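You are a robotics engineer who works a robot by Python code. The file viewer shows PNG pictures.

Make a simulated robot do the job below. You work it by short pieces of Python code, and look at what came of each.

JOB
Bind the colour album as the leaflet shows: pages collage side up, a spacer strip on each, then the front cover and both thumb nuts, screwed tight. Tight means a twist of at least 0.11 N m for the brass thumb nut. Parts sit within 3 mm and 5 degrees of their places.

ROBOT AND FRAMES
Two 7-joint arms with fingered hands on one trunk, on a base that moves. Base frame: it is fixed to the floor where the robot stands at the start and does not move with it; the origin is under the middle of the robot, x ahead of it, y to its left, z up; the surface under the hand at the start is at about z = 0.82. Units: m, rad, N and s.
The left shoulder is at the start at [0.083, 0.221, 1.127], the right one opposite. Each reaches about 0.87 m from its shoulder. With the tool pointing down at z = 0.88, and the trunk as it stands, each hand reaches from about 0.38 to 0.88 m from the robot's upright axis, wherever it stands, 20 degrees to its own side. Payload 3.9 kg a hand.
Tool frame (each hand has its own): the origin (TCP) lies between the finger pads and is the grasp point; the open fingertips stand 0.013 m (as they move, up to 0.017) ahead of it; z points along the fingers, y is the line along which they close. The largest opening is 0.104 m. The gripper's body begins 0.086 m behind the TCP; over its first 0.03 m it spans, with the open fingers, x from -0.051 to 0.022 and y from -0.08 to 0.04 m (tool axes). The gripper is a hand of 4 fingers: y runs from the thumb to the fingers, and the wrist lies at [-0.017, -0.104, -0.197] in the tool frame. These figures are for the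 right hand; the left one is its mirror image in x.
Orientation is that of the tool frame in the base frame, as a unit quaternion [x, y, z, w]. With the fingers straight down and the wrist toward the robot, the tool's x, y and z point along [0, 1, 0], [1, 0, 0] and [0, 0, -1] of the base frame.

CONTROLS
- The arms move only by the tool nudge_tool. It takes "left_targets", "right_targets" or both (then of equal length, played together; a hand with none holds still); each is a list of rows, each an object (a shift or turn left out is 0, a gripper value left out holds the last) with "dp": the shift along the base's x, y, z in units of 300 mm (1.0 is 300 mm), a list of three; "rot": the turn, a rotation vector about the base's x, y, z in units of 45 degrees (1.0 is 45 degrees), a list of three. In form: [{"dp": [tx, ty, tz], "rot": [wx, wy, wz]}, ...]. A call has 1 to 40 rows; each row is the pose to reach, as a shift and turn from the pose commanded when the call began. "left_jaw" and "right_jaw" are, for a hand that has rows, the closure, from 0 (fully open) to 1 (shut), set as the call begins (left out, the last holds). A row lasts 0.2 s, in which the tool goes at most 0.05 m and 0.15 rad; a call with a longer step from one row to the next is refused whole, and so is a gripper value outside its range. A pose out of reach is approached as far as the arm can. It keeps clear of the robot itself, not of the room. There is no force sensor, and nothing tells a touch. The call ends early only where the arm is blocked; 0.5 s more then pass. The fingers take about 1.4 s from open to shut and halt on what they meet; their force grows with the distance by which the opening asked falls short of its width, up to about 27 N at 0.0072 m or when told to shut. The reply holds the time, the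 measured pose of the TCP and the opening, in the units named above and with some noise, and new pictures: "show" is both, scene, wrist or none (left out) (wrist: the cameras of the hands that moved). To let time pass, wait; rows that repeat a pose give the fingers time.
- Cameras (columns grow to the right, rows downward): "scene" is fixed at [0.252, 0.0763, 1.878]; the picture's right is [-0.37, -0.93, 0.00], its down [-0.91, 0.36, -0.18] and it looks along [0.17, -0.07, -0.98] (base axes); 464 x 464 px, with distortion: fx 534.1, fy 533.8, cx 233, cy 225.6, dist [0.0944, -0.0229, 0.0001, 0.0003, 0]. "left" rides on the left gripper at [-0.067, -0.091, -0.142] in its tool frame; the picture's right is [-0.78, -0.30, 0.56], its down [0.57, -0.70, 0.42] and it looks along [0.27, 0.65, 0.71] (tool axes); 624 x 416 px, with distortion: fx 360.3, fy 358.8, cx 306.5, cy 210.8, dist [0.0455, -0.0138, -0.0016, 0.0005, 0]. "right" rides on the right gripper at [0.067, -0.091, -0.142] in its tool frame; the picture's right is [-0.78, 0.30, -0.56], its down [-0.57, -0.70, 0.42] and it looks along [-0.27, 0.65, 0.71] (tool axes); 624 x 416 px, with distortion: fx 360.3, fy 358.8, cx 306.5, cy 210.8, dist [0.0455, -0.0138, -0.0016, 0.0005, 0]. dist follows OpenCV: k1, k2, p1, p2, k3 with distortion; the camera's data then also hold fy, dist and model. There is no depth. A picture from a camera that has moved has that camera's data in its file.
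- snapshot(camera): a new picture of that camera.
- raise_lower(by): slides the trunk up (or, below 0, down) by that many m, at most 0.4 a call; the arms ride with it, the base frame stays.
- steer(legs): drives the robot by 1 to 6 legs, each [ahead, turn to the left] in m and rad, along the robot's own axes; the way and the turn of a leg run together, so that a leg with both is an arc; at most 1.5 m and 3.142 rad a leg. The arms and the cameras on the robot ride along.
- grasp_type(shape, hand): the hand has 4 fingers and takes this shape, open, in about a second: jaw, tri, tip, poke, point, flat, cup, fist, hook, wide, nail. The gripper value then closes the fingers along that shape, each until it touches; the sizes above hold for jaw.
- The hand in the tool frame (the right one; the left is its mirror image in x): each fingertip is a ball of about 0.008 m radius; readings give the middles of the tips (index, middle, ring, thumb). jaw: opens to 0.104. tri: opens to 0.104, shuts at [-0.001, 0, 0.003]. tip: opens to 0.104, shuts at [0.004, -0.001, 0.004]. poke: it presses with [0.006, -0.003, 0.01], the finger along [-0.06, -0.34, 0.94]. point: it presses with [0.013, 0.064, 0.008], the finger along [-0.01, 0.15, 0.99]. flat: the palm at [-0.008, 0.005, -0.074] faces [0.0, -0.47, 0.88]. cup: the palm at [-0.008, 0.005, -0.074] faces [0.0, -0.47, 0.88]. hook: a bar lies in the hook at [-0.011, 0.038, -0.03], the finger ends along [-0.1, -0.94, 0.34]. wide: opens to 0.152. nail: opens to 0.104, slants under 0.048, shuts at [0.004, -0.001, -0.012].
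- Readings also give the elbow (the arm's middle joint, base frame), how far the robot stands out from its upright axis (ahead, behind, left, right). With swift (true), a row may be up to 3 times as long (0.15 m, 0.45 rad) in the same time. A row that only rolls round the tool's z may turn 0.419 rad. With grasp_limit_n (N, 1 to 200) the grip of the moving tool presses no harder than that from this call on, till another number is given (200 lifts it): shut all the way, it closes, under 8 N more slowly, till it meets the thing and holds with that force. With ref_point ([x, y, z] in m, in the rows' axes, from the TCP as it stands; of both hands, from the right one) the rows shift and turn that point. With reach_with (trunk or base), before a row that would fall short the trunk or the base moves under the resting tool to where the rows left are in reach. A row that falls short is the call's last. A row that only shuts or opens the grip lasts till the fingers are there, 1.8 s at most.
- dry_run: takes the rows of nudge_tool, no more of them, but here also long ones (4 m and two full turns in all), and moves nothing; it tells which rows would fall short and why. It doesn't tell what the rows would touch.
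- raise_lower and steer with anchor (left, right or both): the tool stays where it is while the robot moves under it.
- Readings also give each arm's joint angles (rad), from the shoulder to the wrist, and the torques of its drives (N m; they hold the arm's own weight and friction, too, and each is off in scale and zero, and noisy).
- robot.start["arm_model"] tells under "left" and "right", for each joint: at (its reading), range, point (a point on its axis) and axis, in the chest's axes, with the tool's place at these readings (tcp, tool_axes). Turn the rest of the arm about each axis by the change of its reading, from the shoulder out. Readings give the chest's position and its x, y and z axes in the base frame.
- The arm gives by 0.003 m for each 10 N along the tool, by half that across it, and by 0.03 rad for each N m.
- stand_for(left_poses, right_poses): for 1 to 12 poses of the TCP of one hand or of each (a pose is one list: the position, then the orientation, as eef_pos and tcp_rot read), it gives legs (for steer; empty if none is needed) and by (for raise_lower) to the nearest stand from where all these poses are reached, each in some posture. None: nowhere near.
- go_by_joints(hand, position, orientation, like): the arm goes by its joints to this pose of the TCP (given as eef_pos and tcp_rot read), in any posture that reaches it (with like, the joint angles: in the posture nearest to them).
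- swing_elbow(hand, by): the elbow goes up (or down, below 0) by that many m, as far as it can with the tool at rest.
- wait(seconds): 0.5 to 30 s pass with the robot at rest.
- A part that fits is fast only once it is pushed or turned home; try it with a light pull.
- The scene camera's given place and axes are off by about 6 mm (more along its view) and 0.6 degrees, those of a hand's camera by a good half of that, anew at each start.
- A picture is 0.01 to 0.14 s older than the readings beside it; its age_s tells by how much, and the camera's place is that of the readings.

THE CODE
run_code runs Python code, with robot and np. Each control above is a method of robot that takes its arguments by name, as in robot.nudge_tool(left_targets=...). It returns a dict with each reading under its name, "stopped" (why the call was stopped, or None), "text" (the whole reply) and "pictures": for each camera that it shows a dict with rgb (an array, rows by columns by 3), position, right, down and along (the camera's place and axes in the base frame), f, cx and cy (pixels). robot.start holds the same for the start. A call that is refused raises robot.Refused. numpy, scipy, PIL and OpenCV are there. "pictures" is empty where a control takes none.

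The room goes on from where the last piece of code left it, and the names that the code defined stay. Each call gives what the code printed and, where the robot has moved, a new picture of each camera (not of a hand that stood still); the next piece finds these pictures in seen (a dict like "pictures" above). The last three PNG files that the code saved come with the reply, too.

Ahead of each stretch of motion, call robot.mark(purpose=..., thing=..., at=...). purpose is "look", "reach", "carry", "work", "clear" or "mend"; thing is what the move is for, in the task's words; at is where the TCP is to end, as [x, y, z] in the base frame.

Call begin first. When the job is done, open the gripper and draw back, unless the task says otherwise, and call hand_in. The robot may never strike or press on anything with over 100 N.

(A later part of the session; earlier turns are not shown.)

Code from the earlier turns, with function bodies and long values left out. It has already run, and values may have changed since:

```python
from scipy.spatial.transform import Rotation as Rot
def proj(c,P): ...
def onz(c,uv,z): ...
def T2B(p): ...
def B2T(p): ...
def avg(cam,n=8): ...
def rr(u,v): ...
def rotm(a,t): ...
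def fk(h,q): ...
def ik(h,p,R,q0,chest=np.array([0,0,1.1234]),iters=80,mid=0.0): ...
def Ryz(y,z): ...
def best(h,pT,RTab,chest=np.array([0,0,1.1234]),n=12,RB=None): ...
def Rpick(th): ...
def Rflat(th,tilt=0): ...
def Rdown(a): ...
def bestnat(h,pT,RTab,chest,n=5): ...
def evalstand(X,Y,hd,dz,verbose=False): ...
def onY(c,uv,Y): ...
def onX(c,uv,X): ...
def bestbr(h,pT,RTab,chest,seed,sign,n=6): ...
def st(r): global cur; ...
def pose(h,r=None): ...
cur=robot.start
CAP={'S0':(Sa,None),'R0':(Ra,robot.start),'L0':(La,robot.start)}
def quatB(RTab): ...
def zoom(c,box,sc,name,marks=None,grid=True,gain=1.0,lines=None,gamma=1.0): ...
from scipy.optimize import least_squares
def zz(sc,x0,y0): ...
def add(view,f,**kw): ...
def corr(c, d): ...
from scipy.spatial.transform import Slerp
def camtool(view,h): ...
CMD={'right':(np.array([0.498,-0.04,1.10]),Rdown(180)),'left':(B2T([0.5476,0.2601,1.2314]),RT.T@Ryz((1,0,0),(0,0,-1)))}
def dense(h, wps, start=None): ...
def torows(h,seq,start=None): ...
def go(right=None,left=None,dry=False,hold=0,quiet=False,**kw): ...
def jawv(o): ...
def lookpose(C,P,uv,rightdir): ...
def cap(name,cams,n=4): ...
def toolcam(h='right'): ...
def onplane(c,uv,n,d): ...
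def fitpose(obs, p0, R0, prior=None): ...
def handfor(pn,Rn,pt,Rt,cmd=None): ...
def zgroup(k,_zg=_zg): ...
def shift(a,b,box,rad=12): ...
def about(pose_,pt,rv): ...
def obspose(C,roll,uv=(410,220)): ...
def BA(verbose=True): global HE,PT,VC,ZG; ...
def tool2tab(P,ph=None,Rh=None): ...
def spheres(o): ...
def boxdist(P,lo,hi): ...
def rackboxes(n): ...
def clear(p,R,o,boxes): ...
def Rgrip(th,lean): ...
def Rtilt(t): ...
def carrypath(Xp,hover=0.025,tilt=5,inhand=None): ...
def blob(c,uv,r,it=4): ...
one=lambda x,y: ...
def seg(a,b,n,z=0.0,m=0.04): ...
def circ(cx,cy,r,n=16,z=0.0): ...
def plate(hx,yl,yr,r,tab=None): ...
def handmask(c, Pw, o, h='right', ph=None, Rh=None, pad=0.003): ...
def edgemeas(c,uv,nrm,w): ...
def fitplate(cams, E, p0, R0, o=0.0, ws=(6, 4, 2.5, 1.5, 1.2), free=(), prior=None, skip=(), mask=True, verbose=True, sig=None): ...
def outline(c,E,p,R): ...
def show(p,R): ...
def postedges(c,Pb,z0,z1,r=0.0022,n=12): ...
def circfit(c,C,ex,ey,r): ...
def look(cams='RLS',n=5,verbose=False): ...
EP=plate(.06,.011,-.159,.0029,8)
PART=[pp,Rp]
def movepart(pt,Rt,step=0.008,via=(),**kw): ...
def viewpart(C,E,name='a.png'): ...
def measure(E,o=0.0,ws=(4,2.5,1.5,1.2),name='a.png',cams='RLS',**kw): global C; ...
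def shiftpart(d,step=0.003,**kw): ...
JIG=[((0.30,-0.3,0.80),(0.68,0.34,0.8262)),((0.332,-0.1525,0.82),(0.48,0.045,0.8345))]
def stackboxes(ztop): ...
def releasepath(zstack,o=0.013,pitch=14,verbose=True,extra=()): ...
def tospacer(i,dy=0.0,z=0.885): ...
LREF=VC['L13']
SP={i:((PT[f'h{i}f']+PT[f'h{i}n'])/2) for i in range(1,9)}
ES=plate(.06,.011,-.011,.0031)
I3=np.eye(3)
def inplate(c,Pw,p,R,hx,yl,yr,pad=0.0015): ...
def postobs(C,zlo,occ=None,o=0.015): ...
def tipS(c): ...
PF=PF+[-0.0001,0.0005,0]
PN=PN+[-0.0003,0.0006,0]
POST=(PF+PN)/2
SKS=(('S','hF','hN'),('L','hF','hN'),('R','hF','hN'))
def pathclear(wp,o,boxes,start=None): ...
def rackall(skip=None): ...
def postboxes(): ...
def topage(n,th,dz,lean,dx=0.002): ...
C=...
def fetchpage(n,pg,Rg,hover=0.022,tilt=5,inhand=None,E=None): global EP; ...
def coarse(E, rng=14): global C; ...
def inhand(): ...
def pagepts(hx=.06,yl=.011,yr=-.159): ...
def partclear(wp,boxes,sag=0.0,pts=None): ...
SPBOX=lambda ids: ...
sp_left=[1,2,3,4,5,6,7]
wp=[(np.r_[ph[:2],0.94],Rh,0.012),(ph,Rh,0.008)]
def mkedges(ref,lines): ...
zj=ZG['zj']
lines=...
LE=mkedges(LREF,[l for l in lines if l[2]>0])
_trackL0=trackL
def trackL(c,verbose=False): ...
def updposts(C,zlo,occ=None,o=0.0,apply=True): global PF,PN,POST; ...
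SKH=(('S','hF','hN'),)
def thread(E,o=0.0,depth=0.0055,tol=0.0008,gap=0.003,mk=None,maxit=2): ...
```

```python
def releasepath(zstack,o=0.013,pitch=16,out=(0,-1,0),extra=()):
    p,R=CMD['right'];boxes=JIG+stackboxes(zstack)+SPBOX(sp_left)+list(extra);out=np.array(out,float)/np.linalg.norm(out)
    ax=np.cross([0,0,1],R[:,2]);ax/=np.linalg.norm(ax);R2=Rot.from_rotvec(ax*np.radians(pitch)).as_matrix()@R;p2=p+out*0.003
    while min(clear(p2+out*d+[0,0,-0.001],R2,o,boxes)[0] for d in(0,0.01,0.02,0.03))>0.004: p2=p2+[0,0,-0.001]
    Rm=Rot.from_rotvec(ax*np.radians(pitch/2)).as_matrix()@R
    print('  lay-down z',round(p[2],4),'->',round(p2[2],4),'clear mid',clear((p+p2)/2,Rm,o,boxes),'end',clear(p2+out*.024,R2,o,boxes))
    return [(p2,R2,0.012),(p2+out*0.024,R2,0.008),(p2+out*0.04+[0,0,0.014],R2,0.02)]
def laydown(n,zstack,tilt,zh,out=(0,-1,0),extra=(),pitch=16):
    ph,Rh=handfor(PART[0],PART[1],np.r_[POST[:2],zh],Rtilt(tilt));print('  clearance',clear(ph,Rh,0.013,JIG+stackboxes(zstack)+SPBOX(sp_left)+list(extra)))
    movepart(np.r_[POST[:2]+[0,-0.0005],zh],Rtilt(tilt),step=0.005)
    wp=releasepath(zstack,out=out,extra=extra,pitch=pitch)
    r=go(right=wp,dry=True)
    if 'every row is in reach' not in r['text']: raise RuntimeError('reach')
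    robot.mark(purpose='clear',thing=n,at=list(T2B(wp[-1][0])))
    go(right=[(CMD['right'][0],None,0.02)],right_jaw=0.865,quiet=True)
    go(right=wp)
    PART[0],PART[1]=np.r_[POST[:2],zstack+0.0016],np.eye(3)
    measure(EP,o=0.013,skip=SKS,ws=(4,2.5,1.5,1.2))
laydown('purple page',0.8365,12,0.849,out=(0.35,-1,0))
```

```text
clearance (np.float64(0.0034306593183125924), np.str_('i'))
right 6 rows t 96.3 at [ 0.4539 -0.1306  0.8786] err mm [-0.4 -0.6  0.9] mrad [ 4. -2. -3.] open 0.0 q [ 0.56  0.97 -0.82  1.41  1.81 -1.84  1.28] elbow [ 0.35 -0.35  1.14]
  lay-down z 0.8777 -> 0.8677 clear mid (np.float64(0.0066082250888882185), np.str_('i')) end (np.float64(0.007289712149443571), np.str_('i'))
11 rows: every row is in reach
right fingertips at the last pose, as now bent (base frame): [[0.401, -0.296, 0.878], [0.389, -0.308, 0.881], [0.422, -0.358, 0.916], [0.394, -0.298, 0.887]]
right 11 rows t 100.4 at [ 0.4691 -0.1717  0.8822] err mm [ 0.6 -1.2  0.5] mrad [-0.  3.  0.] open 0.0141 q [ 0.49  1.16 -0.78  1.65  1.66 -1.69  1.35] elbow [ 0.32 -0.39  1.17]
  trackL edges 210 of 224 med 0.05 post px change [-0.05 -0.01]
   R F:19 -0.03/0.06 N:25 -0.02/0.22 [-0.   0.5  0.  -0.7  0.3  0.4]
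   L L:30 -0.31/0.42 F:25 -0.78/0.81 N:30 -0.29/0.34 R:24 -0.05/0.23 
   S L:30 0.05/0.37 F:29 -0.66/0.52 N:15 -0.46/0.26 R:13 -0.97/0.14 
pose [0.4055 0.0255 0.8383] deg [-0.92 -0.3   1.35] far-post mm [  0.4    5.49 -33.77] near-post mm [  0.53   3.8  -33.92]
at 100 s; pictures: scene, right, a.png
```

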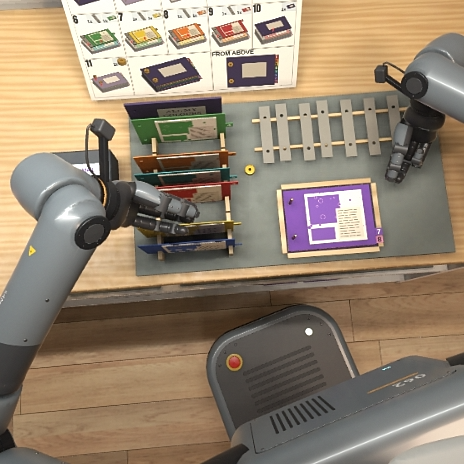

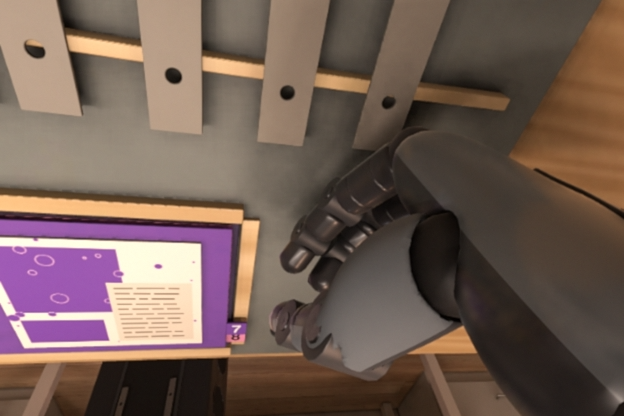

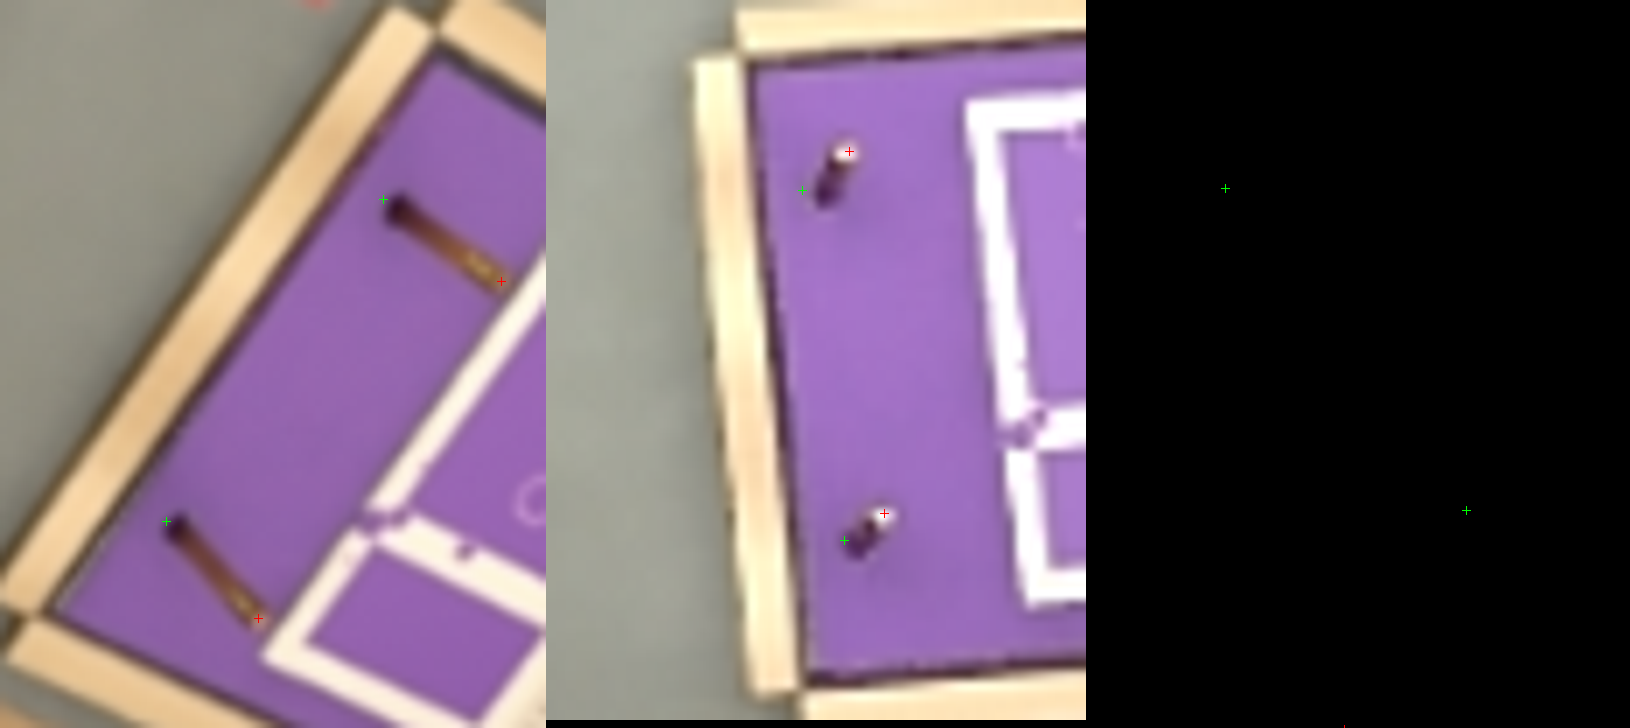

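```python
def collage(): 
    return {'L':seg((-.05,-.0305),(.05,-.0305),24,.002),'F':seg((.05,-.0305),(.05,-.1425),24,.002),'N':seg((-.05,-.1425),(-.05,-.0305),24,.002),'R':seg((.05,-.1425),(-.05,-.1425),24,.002)}
EK=collage()
def restfit(z):
    p,R,dc=fitplate(C,EK,np.r_[POST[:2],z],np.eye(3),o=0.013,ws=(4,2.5,1.5,1.2),free=('R',),prior=[.003]*3+[.02]*3,verbose=False)
    print('resting page: centre off',np.round((p+R@[0,-.074,0]-np.r_[POST[:2]+[0,-.074],0])*1e3,1),'deg',np.round(Rot.from_matrix(R).as_rotvec()*57.3,1));return p,R
restfit(0.838)
IHS=(np.array([-0.0014,-0.0007,0.0092]),Rdown(92).T@Rot.from_euler('z',2.5,degrees=True).as_matrix())
def getspacer(i,dy=-0.001,zg=0.8476,jaw=0.72):
    p,R=CMD['right'];t=np.array([SP[i][0]-0.0007,SP[i][1]+dy,zg]);Rs=Rdown(92)
    mid=Slerp([0,1],Rot.from_matrix([R,Rs]))(0.5).as_matrix()
    wp=[((p+t)/2*[1,1,0]+[0,0,0.92],mid,0.035,1.5),(t+[0,0,0.022],Rs,0.035),(t+[0,0,0.006],Rs,0.01),(t,Rs,0.004)]
    print('  path',pathclear(wp[:2],0.03,JIG+SPBOX(sp_left)+postboxes()+rackall()+stackboxes(0.865)))
    r=go(right=wp,dry=True)
    if 'every row is in reach' not in r['text']: raise RuntimeError('reach')
    robot.mark(purpose='reach',thing='spacer strip',at=list(T2B(t)))
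    go(right=wp,right_jaw=jaw,grasp_limit_n=14)
    print('  ',np.round(tool2tab(cur['right_fingertips'])[[0,1,3]]-SP[i],4).tolist())
    go(right=[(CMD['right'][0],None,0.02)],right_jaw=1.0,grasp_limit_n=14)
    print('  ',cur['right_fingertips'])
    if not 0.010<cur['right_opening']<0.026: raise RuntimeError('grip')
def carryspacer(i,hover=0.007):
    p,R=CMD['right'];pn,Rn=p+R@IHS[0],R@IHS[1];ph,Rh=handfor(pn,Rn,POST+[0,0,hover],I3)
    wp=[(p+[0,0,0.015],R,0.008,1.5),(p+[-0.015,0,0.057],R,0.025),(ph+[0.012,0,0.017],Rh,0.04),(ph,Rh,0.012)]
    robot.mark(purpose='carry',thing='spacer strip',at=list(T2B((0.405,0.02,0.853))))
    go(right=wp);sp_left.remove(i);PART[0],PART[1]=POST+[0,0,hover],I3
    print('  ',cur['right_fingertips'])
    measure(ES,o=cur['right_opening'],ws=(6,4,2.5,1.5,1.2),prior=[.005]*3+[.08]*3)
    print('  in hand',inhand()[0])
    zoom(C['L'],(350,150,480,280),6,'b.png',gamma=0.8,lines=outline(C['L'],ES,*PART))
getspacer(7);carryspacer(7)
```

```text
resting page: centre off [  1.    2.  838.7] deg [-0.1  0.   0.6]
  path (np.float64(15.1), 'm', 1, 20)
23 rows: every row is in reach
right fingertips at the last pose, as now bent (base frame): [[0.495, -0.351, 0.844], [0.513, -0.356, 0.844], [0.526, -0.382, 0.902], [0.495, -0.383, 0.845]]
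right 23 rows t 105.1 at [ 0.5852 -0.2046  0.8478] err mm [0.2 0.5 0.2] mrad [-2.  2. -2.] open 0.0292 q [ 0.26  1.15 -0.47  1.55  1.79 -1.12 -1.26] elbow [ 0.29 -0.41  1.16]
   [[-0.01, 0.0206, 0.0043], [0.0098, 0.0223, 0.0041], [0.0007, -0.0246, 0.0051]]
right 2 rows t 106.6 at [ 0.5841 -0.2054  0.8494] err mm [-1.  -0.3  1.8] mrad [-2.  2. -2.] open 0.0097 q [ 0.26  1.15 -0.47  1.55  1.79 -1.12 -1.26] elbow [ 0.29 -0.41  1.16]
   [[0.0071, 0.0069, 0.003], [-0.0118, 0.0109, 0.0031], [-0.0296, -0.0068, -0.0577], [-0.0002, -0.0124, 0.0019]]
Traceback (most recent call last):
  File "code65", line 32, in <module>
    getspacer(7);carryspacer(7)
    ~~~~~~~~~^^^
  File "code65", line 22, in getspacer
    if not 0.010<cur['right_opening']<0.026: raise RuntimeError('grip')
                                             ^^^^^^^^^^^^^^^^^^^^^^^^^^
RuntimeError: grip
at 107 s; pictures: scene, right
```

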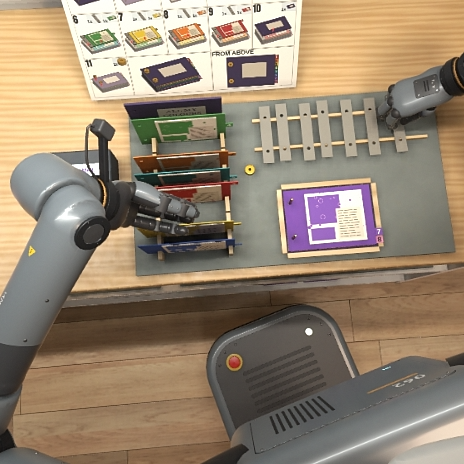

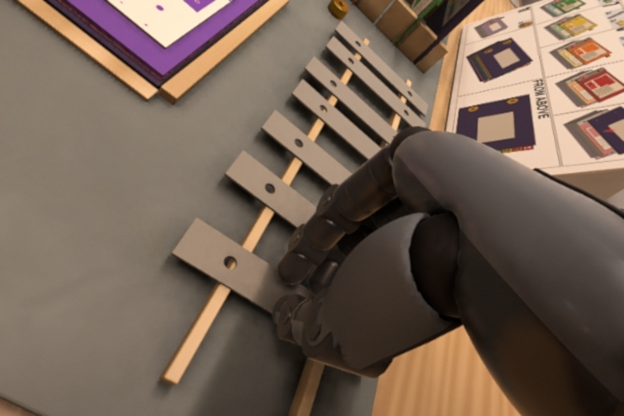

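```python
robot.mark(purpose='mend',thing='spacer strip',at=list(T2B((0.585,-0.205,0.843))))
p,R=CMD['right']
go(right=[(p+[0,0,0.003],R,0.003)],right_jaw=0.70,quiet=True)
C=look('RS')
ps,Rs_,dc=fitplate(C,ES,SP[7],I3,o=0.03,ws=(4,2.5,1.5,1.2),prior=[.005,.005,.001,.01,.01,.08]);print(ps-SP[7],Rot.from_matrix(Rs_).as_rotvec()*57.3)
print(np.round(tool2tab(cur['right_fingertips'])[[0,1,3]]-ps,4).tolist())
```

```text
R L:14 0.05/0.10 N:8 0.01/0.06 R:14 0.01/0.38 hN:15 0.42/0.56 
   S L:14 0.05/0.24 N:8 1.03/0.10 R:17 0.02/0.23 hN:16 -0.28/0.45 
[-0.0009 -0.0033 -0.0006] [-0.2536 -0.1799  2.3392]
[[-0.0115, 0.0246, 0.007], [0.0095, 0.026, 0.0073], [-0.0006, -0.0232, 0.0082]]
at 108 s; pictures: scene, right
```

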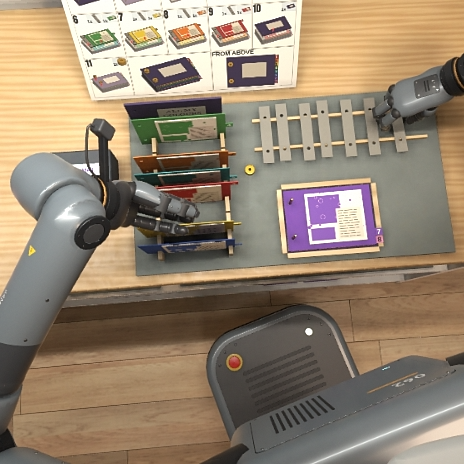

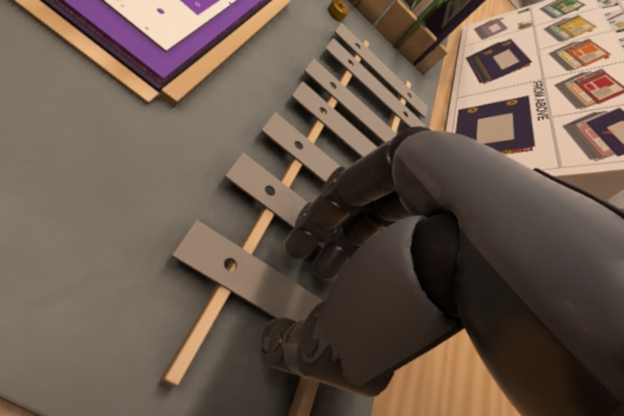

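```python
go(right=[((p[0],p[1]-0.001,0.8428),R,0.004)])
print(cur['right_joint torques'],np.round(tool2tab(cur['right_fingertips'])[[0,1,3]]-ps,4).tolist())
go(right=[(CMD['right'][0],None,0.02)],right_jaw=1.0,grasp_limit_n=14)
print(cur['right_fingertips'])
if 0.016<cur['right_opening']<0.026:
    IHS=(np.array([-0.0005,-0.0007,0.0038]),IHS[1])
    carryspacer(7,hover=0.009)
```

```text
right 3 rows t 109.1 at [ 0.5862 -0.2071  0.8426] err mm [ 1.1 -0.9 -0.2] mrad [-2.  2. -2.] open 0.0309 q [ 0.26  1.14 -0.47  1.54  1.79 -1.12 -1.27] elbow [ 0.29 -0.41  1.15]
[10.22, 16.25, 6.24, 1.12, -0.15, 0.38, -0.01] [[-0.0092, 0.0226, -0.0004], [0.0118, 0.024, -0.0001], [0.0017, -0.0251, 0.0008]]
right 2 rows t 110.4 at [ 0.5848 -0.2064  0.8443] err mm [-0.2 -0.3  1.5] mrad [-4.  1. -2.] open 0.0176 q [ 0.26  1.14 -0.47  1.54  1.78 -1.12 -1.27] elbow [ 0.29 -0.41  1.15]
[[0.0082, 0.0161, 0.0043], [-0.0109, 0.0149, 0.0036], [-0.0309, -0.0071, -0.0579], [0.0003, -0.0168, 0.0016]]
right 14 rows t 113.6 at [0.4036 0.0234 0.8827] err mm [-0.9  1.8 -2.2] mrad [-0.  2. -2.] open 0.0062 q [ 0.21  1.05 -0.8   2.3   0.97 -0.91 -0.25] elbow [ 0.27 -0.4   1.12]
   [[0.0071, 0.0073, 0.0036], [-0.0108, 0.0087, 0.0021], [-0.0295, -0.0054, -0.0639], [-0.0001, -0.0053, 0.001]]
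  trackL edges 209 of 224 med 0.05 post px change [-0.02  0.12]
   R N:6 -0.01/0.84 R:12 0.03/0.10 hN:6 0.96/0.76 [-0.   0.   0.  -0.1 -0.   0. ]
   L L:15 -0.01/0.24 F:4 -0.30/0.57 N:7 -0.16/0.75 R:2 -0.34/0.42 hN:4 -0.54/0.37 
   S L:2 0.20/0.24 hN:9 -0.36/0.45 
pose [0.4031 0.0219 0.8837] deg [  5.47 -10.6    3.84] far-post mm [-2.69  3.11 17.97] near-post mm [-1.22 -0.97  5.11]
  in hand [ 0.0005 -0.0015 -0.001 ]
at 114 s; pictures: scene, right, a.png, b.png
```

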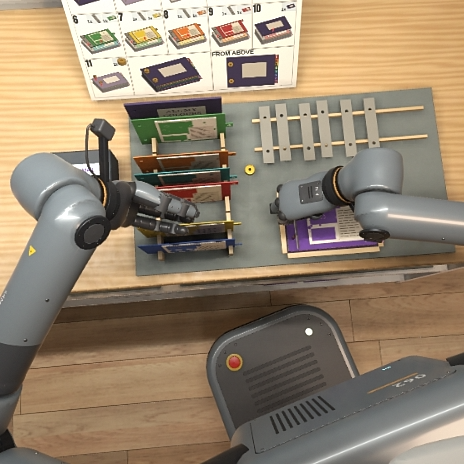

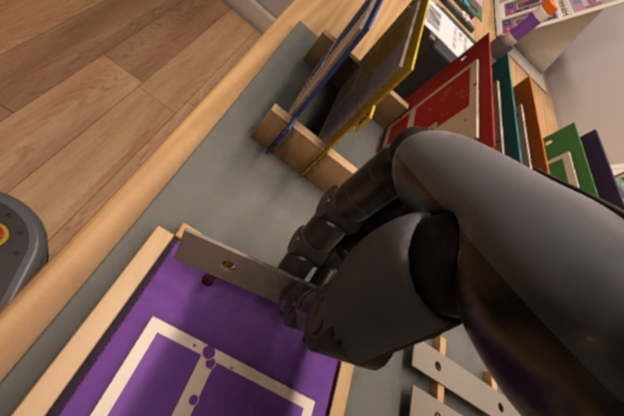

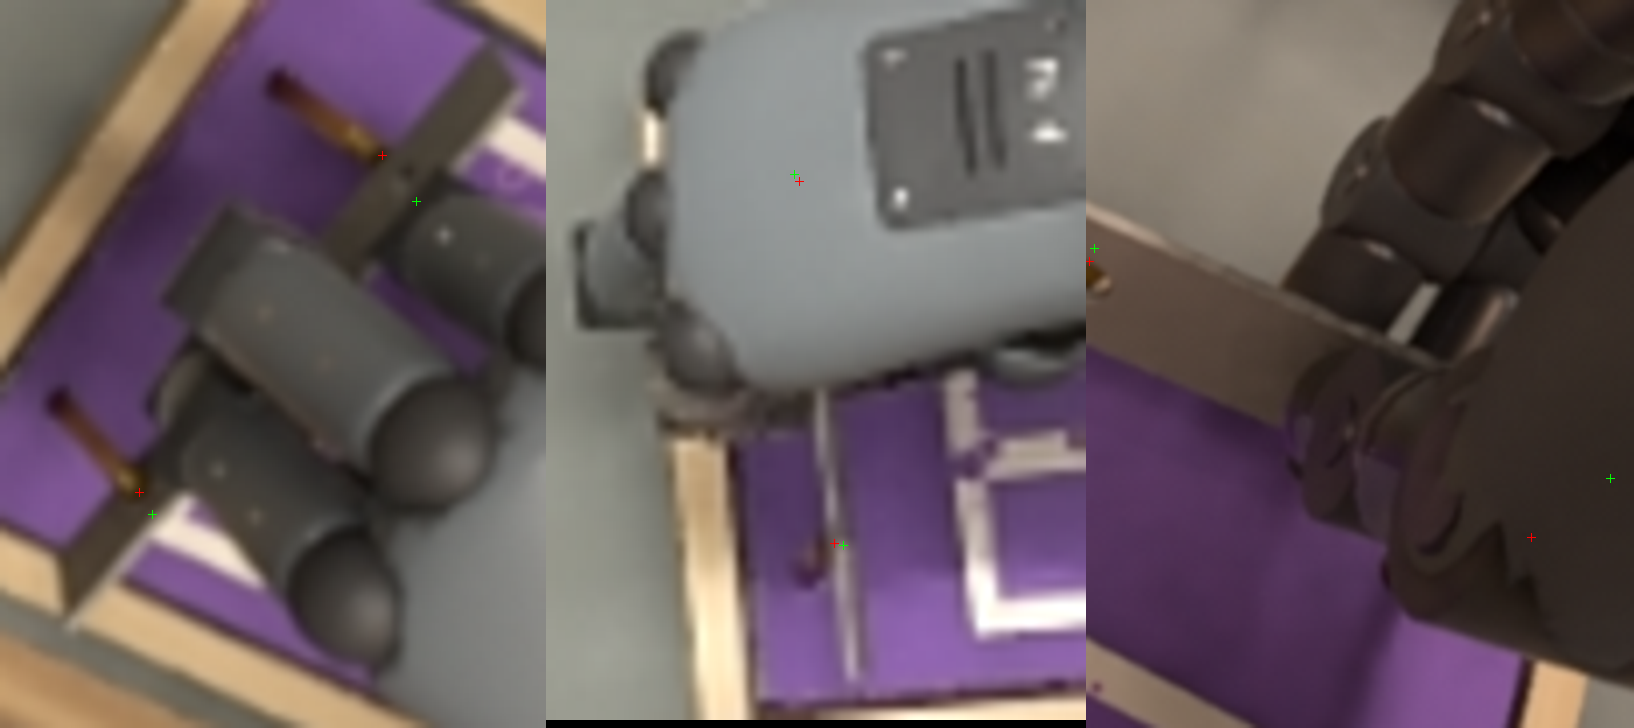

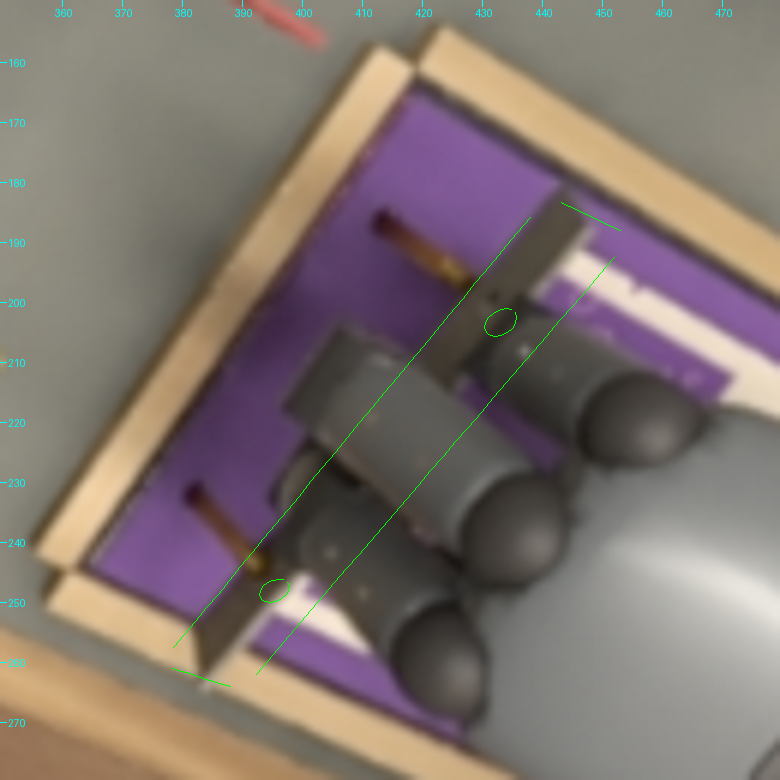

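```python
c=C['R']
zoom(c,(160,200,340,340),7,'a.png',gamma=0.7)
Rv=Rot.from_euler('x',90,degrees=True).as_matrix()  # face toward -Y (the right camera)
obs=[(c,(-.06,.011,0),(185,231),1),(c,(-.06,-.011,0),(174.5,259),1),(c,(-.035,0,0),(228,266),.7),
(C['L'],(.06,-.011,-.002),zz(6,350,150)(563,187),1),(C['L'],(.06,.011,-.002),zz(6,350,150)(588,228),1),(C['L'],(-.06,-.011,-.002),zz(6,350,150)(195,630),1),(C['L'],(-.06,.011,-.002),zz(6,350,150)(203,683),1)]
p,R,e=fitpose(obs,np.array([0.404,0.02,0.88]),Rv);print(p,Rot.from_matrix(R@Rv.T).as_rotvec()*57.3,e.ravel())
PART[0],PART[1]=p,R;print(inhand()[0],[p+R@np.array(x) for x in[(-.06,-.011,0),(.06,-.011,0)]])
```

```text
[0.4048 0.0208 0.8795] [-12.5502 -12.2674   2.8133] [-1.5428 -0.7248 -0.7347  0.3682  1.0206  0.0495  0.1752 -1.7652  1.0516 -0.5775 -0.6043 -0.7259 -0.2474  0.7578]
[-0.0012 -0.0026  0.0032] [array([0.3487, 0.0141, 0.8567]), array([0.4658, 0.0227, 0.8814])]
at 114 s; pictures: a.png
```

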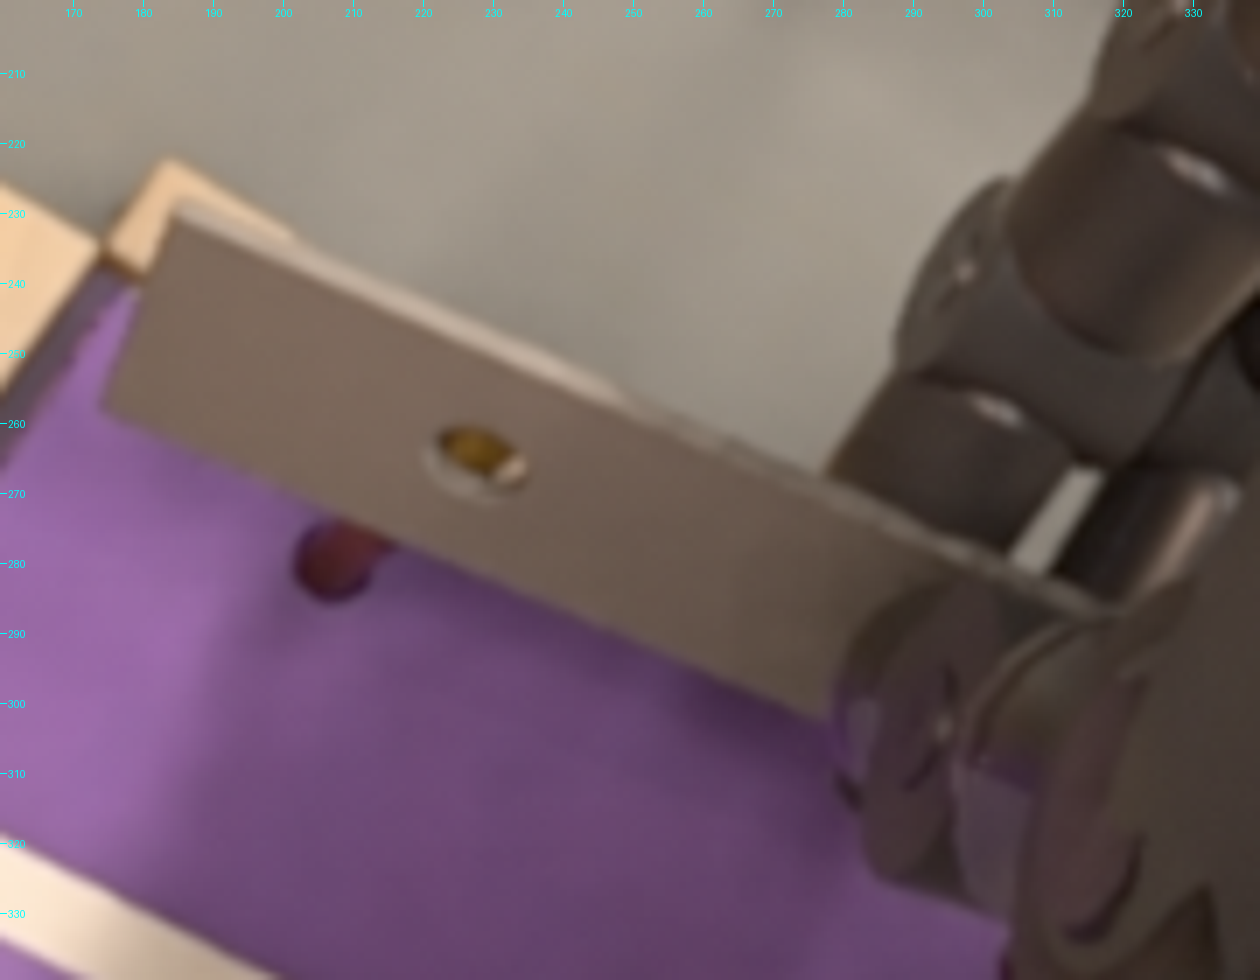

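```python
robot.mark(purpose='mend',thing='spacer strip',at=list(T2B((0.585,-0.222,0.852))))
p,R=CMD['right'];IH=inhand()
go(right=[(p+[0,-0.003,0.035],R,0.01,1.5),((0.57,-0.21,0.915),R,0.04),((0.585,-0.222,0.882),R,0.015)])
print(cur['right_fingertips'])
C=look('RS');ph,Rh=pose('right');PART[0],PART[1]=ph+Rh@IH[0],Rh@IH[1]
zoom(C['R'],(160,200,340,340),7,'a.png',gamma=0.7,lines=outline(C['R'],ES,*PART))
zoom(C['S'],(370,70,450,170),9,'b.png',lines=outline(C['S'],ES,*PART))
```

```text
right 15 rows t 116.9 at [ 0.583  -0.2232  0.8803] err mm [-2.  -1.2 -1.7] mrad [ 2.  2. -2.] open 0.0055 q [ 0.22  1.24 -0.41  1.62  1.85 -1.12 -1.22] elbow [ 0.28 -0.43  1.18]
[[0.0075, 0.0076, 0.0039], [-0.011, 0.0063, 0.0022], [-0.0295, -0.0054, -0.0639], [0.0015, -0.0068, 0.001]]
at 117 s; pictures: scene, right, a.png, b.png
```

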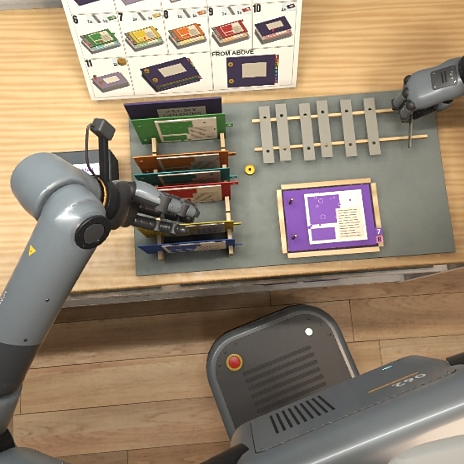

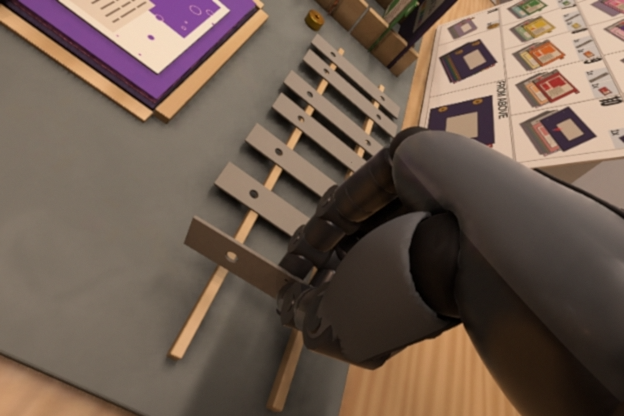

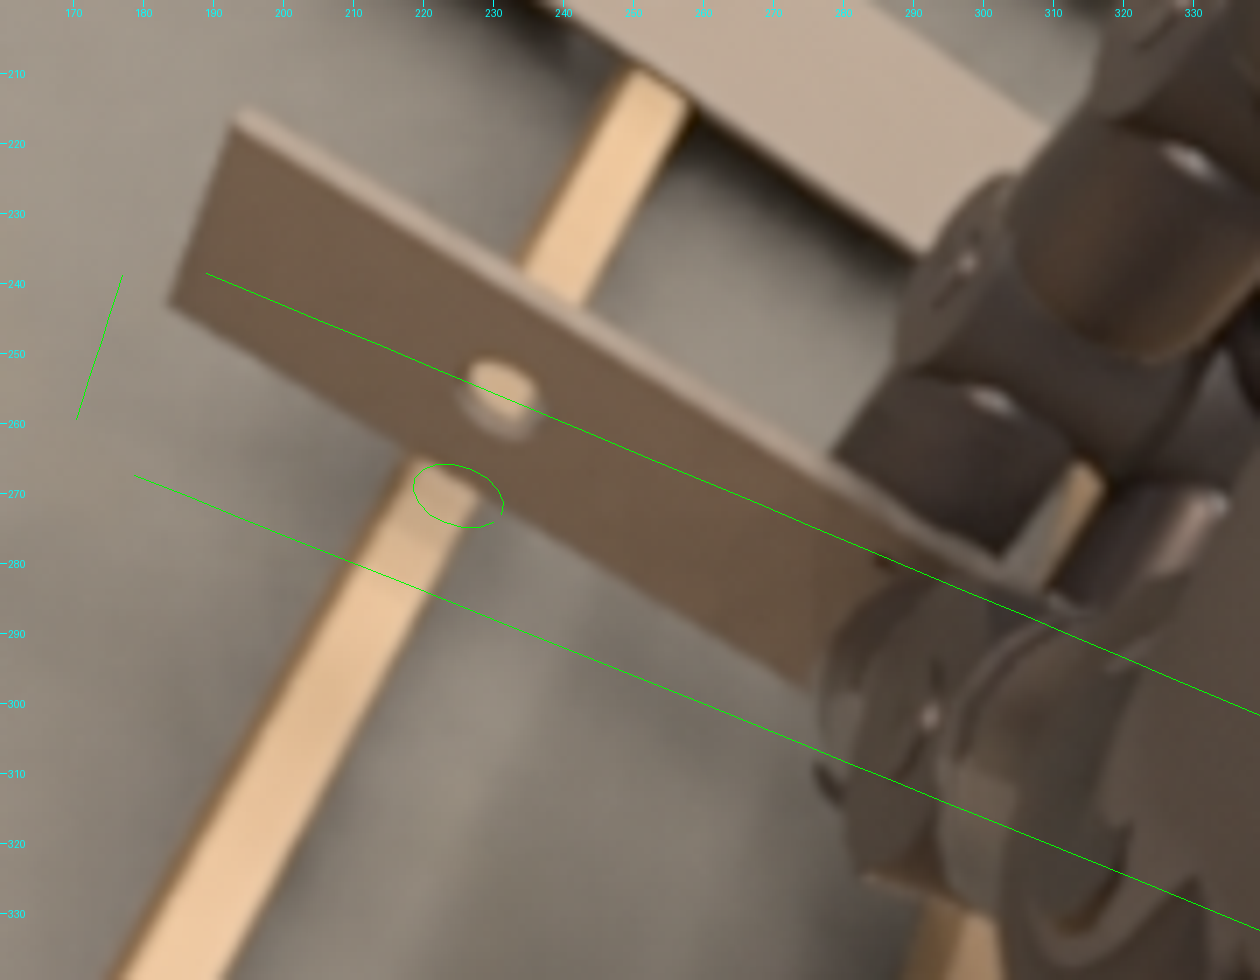

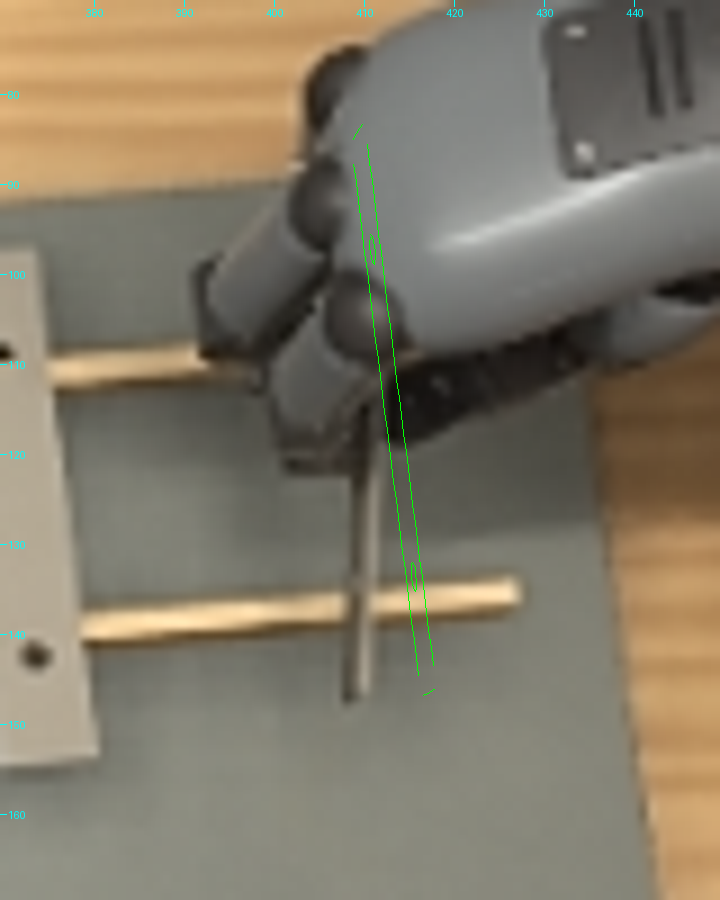

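```python
c=C['R'];fz=zz(7,160,200);fs=zz(9,370,70);ph,Rh=pose('right')
obs=[(c,(-.06,.011,0),fz(231,124),.7),(c,(-.06,-.011,0),fz(165,303),.7),(c,(-.035,0,0),fz(500,401),.5),(c,(-.06,.011,-.002),fz(247,106),1),
(C['S'],(-.06,.011,-.001),fs(363,692),.5),(C['S'],(-.06,-.011,-.002),fs(345,703),.7)]
p,R,e=fitpose(obs,np.array([0.584,-0.224,0.877]),Rot.from_euler('x',78,degrees=True).as_matrix())
print(p,Rot.from_matrix(R@Rv.T).as_rotvec()*57.3,e.ravel(),Rh.T@(p-ph))
p,R,dc=fitplate({'R':c},ES,p,R,o=0.005,ws=(2.5,1.5,1.2),prior=[.001]*3+[.1]*3)
print(p,Rot.from_matrix(R@Rv.T).as_rotvec()*57.3,Rh.T@(p-ph));PART[0],PART[1]=p,R
zoom(C['R'],(160,200,340,340),5,'a.png',gamma=0.7,lines=outline(C['R'],ES,*PART))
zoom(C['S'],(370,70,450,170),7,'b.png',lines=outline(C['S'],ES,*PART))
```

```text
[ 0.5845 -0.2219  0.8732] [ -6.8755 -11.0951  -6.0982] [-0.2286 -0.3335 -0.3939 -0.0308  0.9347  0.5945 -0.0805 -0.1905  0.2779  0.6816 -1.1795  0.7929] [-0.0016  0.0013  0.0071]
   R L:10 0.01/0.01 N:8 0.00/0.02 R:13 0.01/0.03 hN:13 0.50/0.93 
[ 0.5845 -0.2219  0.8733] [ -7.4378 -11.7697  -6.5139] [-0.0015  0.0014  0.007 ]
at 117 s; pictures: a.png, b.png
```

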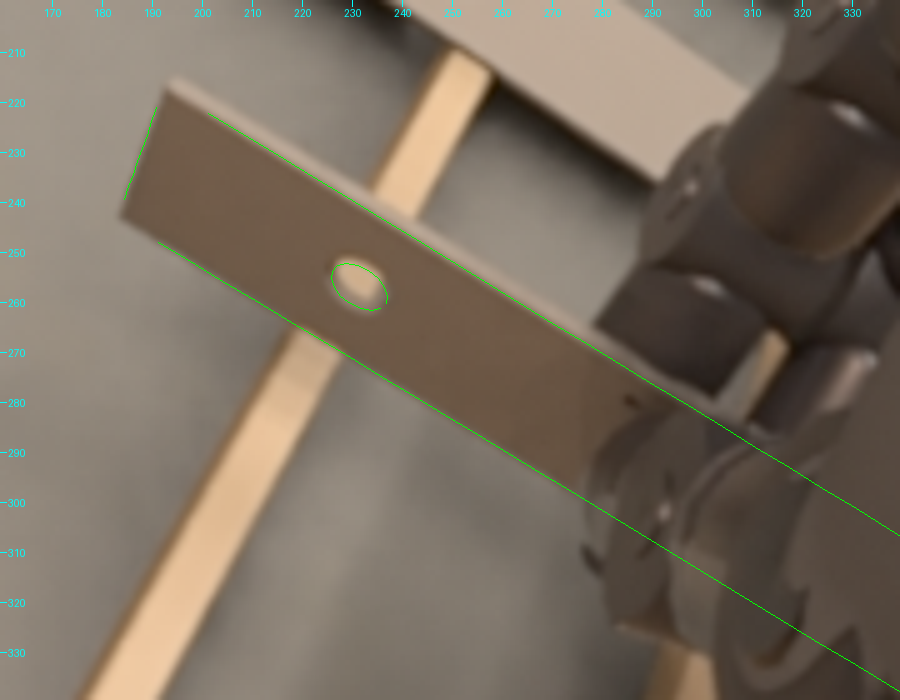

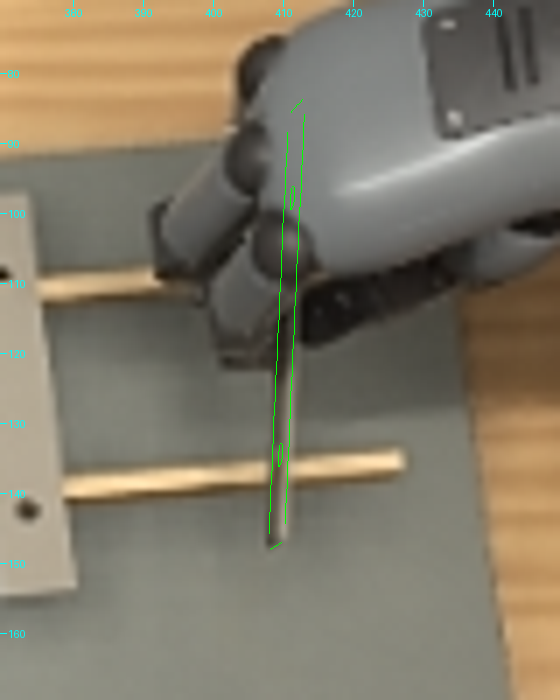

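```python
Rt_=Rot.from_euler('x',65,degrees=True).as_matrix()
ph,Rh=handfor(PART[0],PART[1],np.array([0.585,-0.2234,0.8485]),Rt_);print(ph,clear(ph,Rh,0,JIG+SPBOX(sp_left)),clear(ph+[0,0,.006],Rh,0.04,JIG+SPBOX(sp_left)))
movepart(np.array([0.585,-0.2234,0.8485]),Rt_,step=0.004,via=[(np.array([0.585,-0.2234,0.856]),Rt_,0.01)])
p,R=CMD['right']
go(right=[(p+[0,0.002,0.008],R,0.0025),(np.array([0.5845,-0.217,0.872]),Rdown(92),0.012)],right_jaw=0.6)
C=look('RS')
zoom(C['R'],(130,170,370,380),4,'a.png',gamma=0.7)
zoom(C['S'],(360,70,450,170),8,'b.png')
```

```text
[ 0.5874 -0.2209  0.8565] (np.float64(0.011514402839556431), np.str_('m')) (np.float64(0.013095899144342685), np.str_('m'))
right 12 rows t 119.8 at [ 0.5878 -0.2206  0.8558] err mm [ 0.5  0.3 -0.7] mrad [ 0.  4. -2.] open 0.0048 q [ 0.53  1.08 -0.68  1.41  1.62 -1.4  -1.03] elbow [ 0.34 -0.37  1.16]
right 12 rows t 122.6 at [ 0.5855 -0.2176  0.8728] err mm [ 1.  -0.6  0.8] mrad [ 0.  0. -4.] open 0.0417 q [ 0.25  1.22 -0.44  1.59  1.85 -1.13 -1.26] elbow [ 0.28 -0.42  1.17]
at 123 s; pictures: scene, right, a.png, b.png
```

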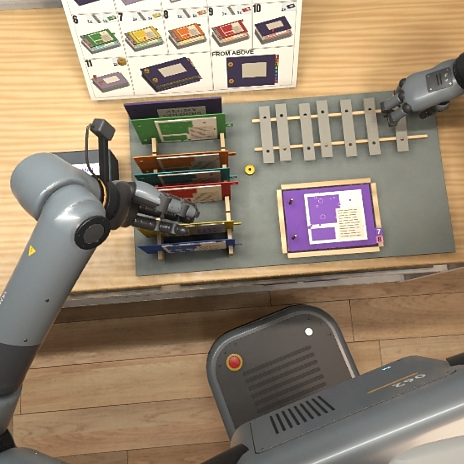

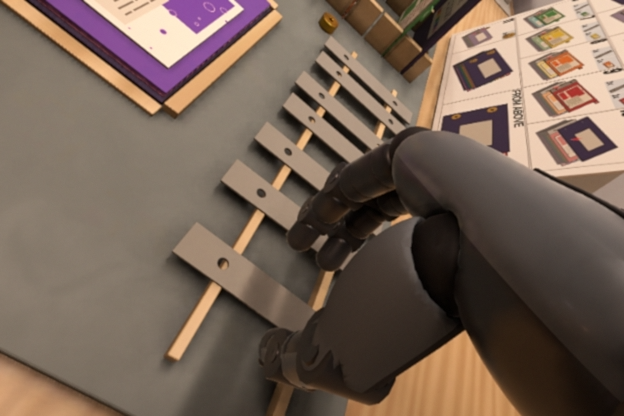

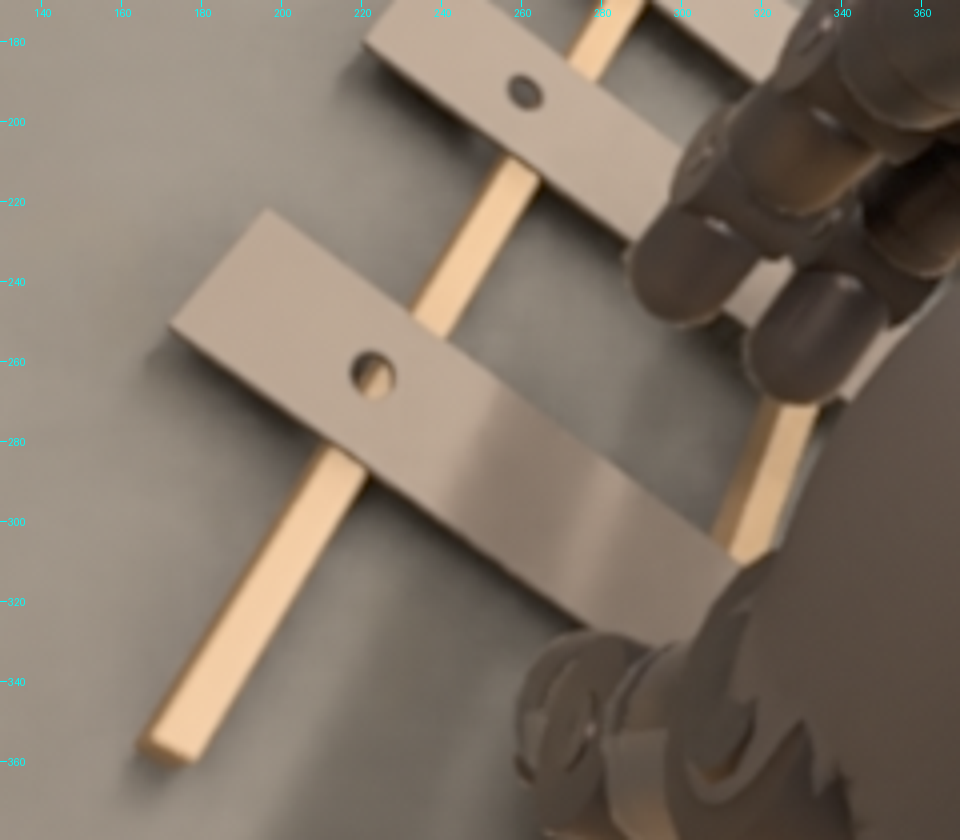

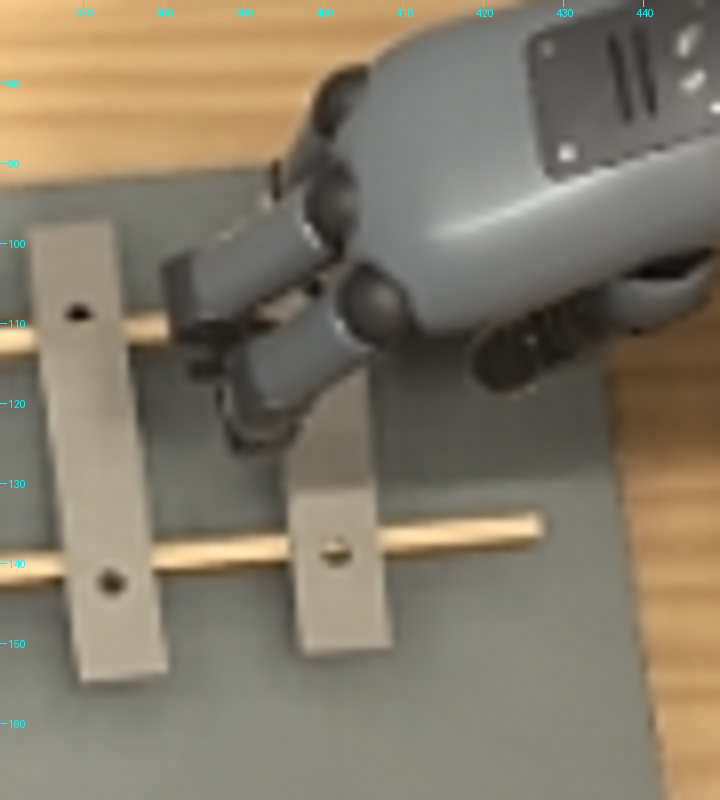

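```python
ps,Rs_,dc=fitplate(C,ES,np.array([0.587,-0.215,0.8393]),I3,o=0.04,ws=(8,6,4,2.5,1.5,1.2),prior=[.01,.01,.0005,.005,.005,.1]);yaw=Rot.from_matrix(Rs_).as_rotvec()[2]*57.3;print(ps,yaw)
SP[7]=ps.copy();sp_left.append(7)
def nailgrip(ps,yaw,wp0=()):
    t=np.array([ps[0]-0.0007,ps[1]+0.0008,0.8453]);Rs=Rdown(92+yaw)
    robot.mark(purpose='reach',thing='spacer strip',at=list(T2B(t)))
    go(right=list(wp0)+[(t+[0,0,0.008],Rs,0.008),(t,Rs,0.004)],right_jaw=0.825,grasp_limit_n=14)
    print('  ',np.round(tool2tab(cur['right_fingertips'])[[0,1,3]]-ps,4).tolist(),cur['right_joint torques'])
    go(right=[(CMD['right'][0],None,0.02)],right_jaw=1.0,grasp_limit_n=14)
    print('  ',cur['right_fingertips'])
nailgrip(ps,yaw)
C=look('R');zoom(C['R'],(160,200,350,360),6,'a.png',gamma=0.6)
zoom(CAP['R29'][0],(160,200,350,360),6,'b.png',gamma=0.6)
```

```text
R L:18 -0.02/0.08 N:8 0.00/0.04 R:17 -0.03/0.35 hN:15 0.36/0.50 
   S L:12 0.02/0.17 N:8 0.37/0.10 R:18 0.09/0.15 hN:16 -0.11/0.51 
[ 0.5866 -0.213   0.8392] -2.397414263181897
right 6 rows t 124.3 at [ 0.5865 -0.2121  0.8473] err mm [0.5 0.1 2. ] mrad [-0.  2. -0.] open 0.0166 q [ 0.25  1.16 -0.47  1.55  1.8  -1.09 -1.25] elbow [ 0.28 -0.41  1.16]
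   [[-0.0073, 0.0174, 0.0048], [0.0107, 0.0171, 0.0044], [0.0002, -0.0153, 0.0055]] [8.27, 16.2, 5.52, 1.07, -0.03, 0.21, 0.01]
right 2 rows t 124.8 at [ 0.5865 -0.2119  0.8477] err mm [0.6 0.3 2.4] mrad [-0.  2. -0.] open 0.0157 q [ 0.25  1.16 -0.47  1.55  1.8  -1.09 -1.25] elbow [ 0.29 -0.41  1.16]
   [[0.0085, 0.0152, 0.0032], [-0.0105, 0.0144, 0.0033], [-0.0301, -0.0061, -0.0596], [0.0, -0.0147, 0.003]]
at 125 s; pictures: scene, right, a.png, b.png
```

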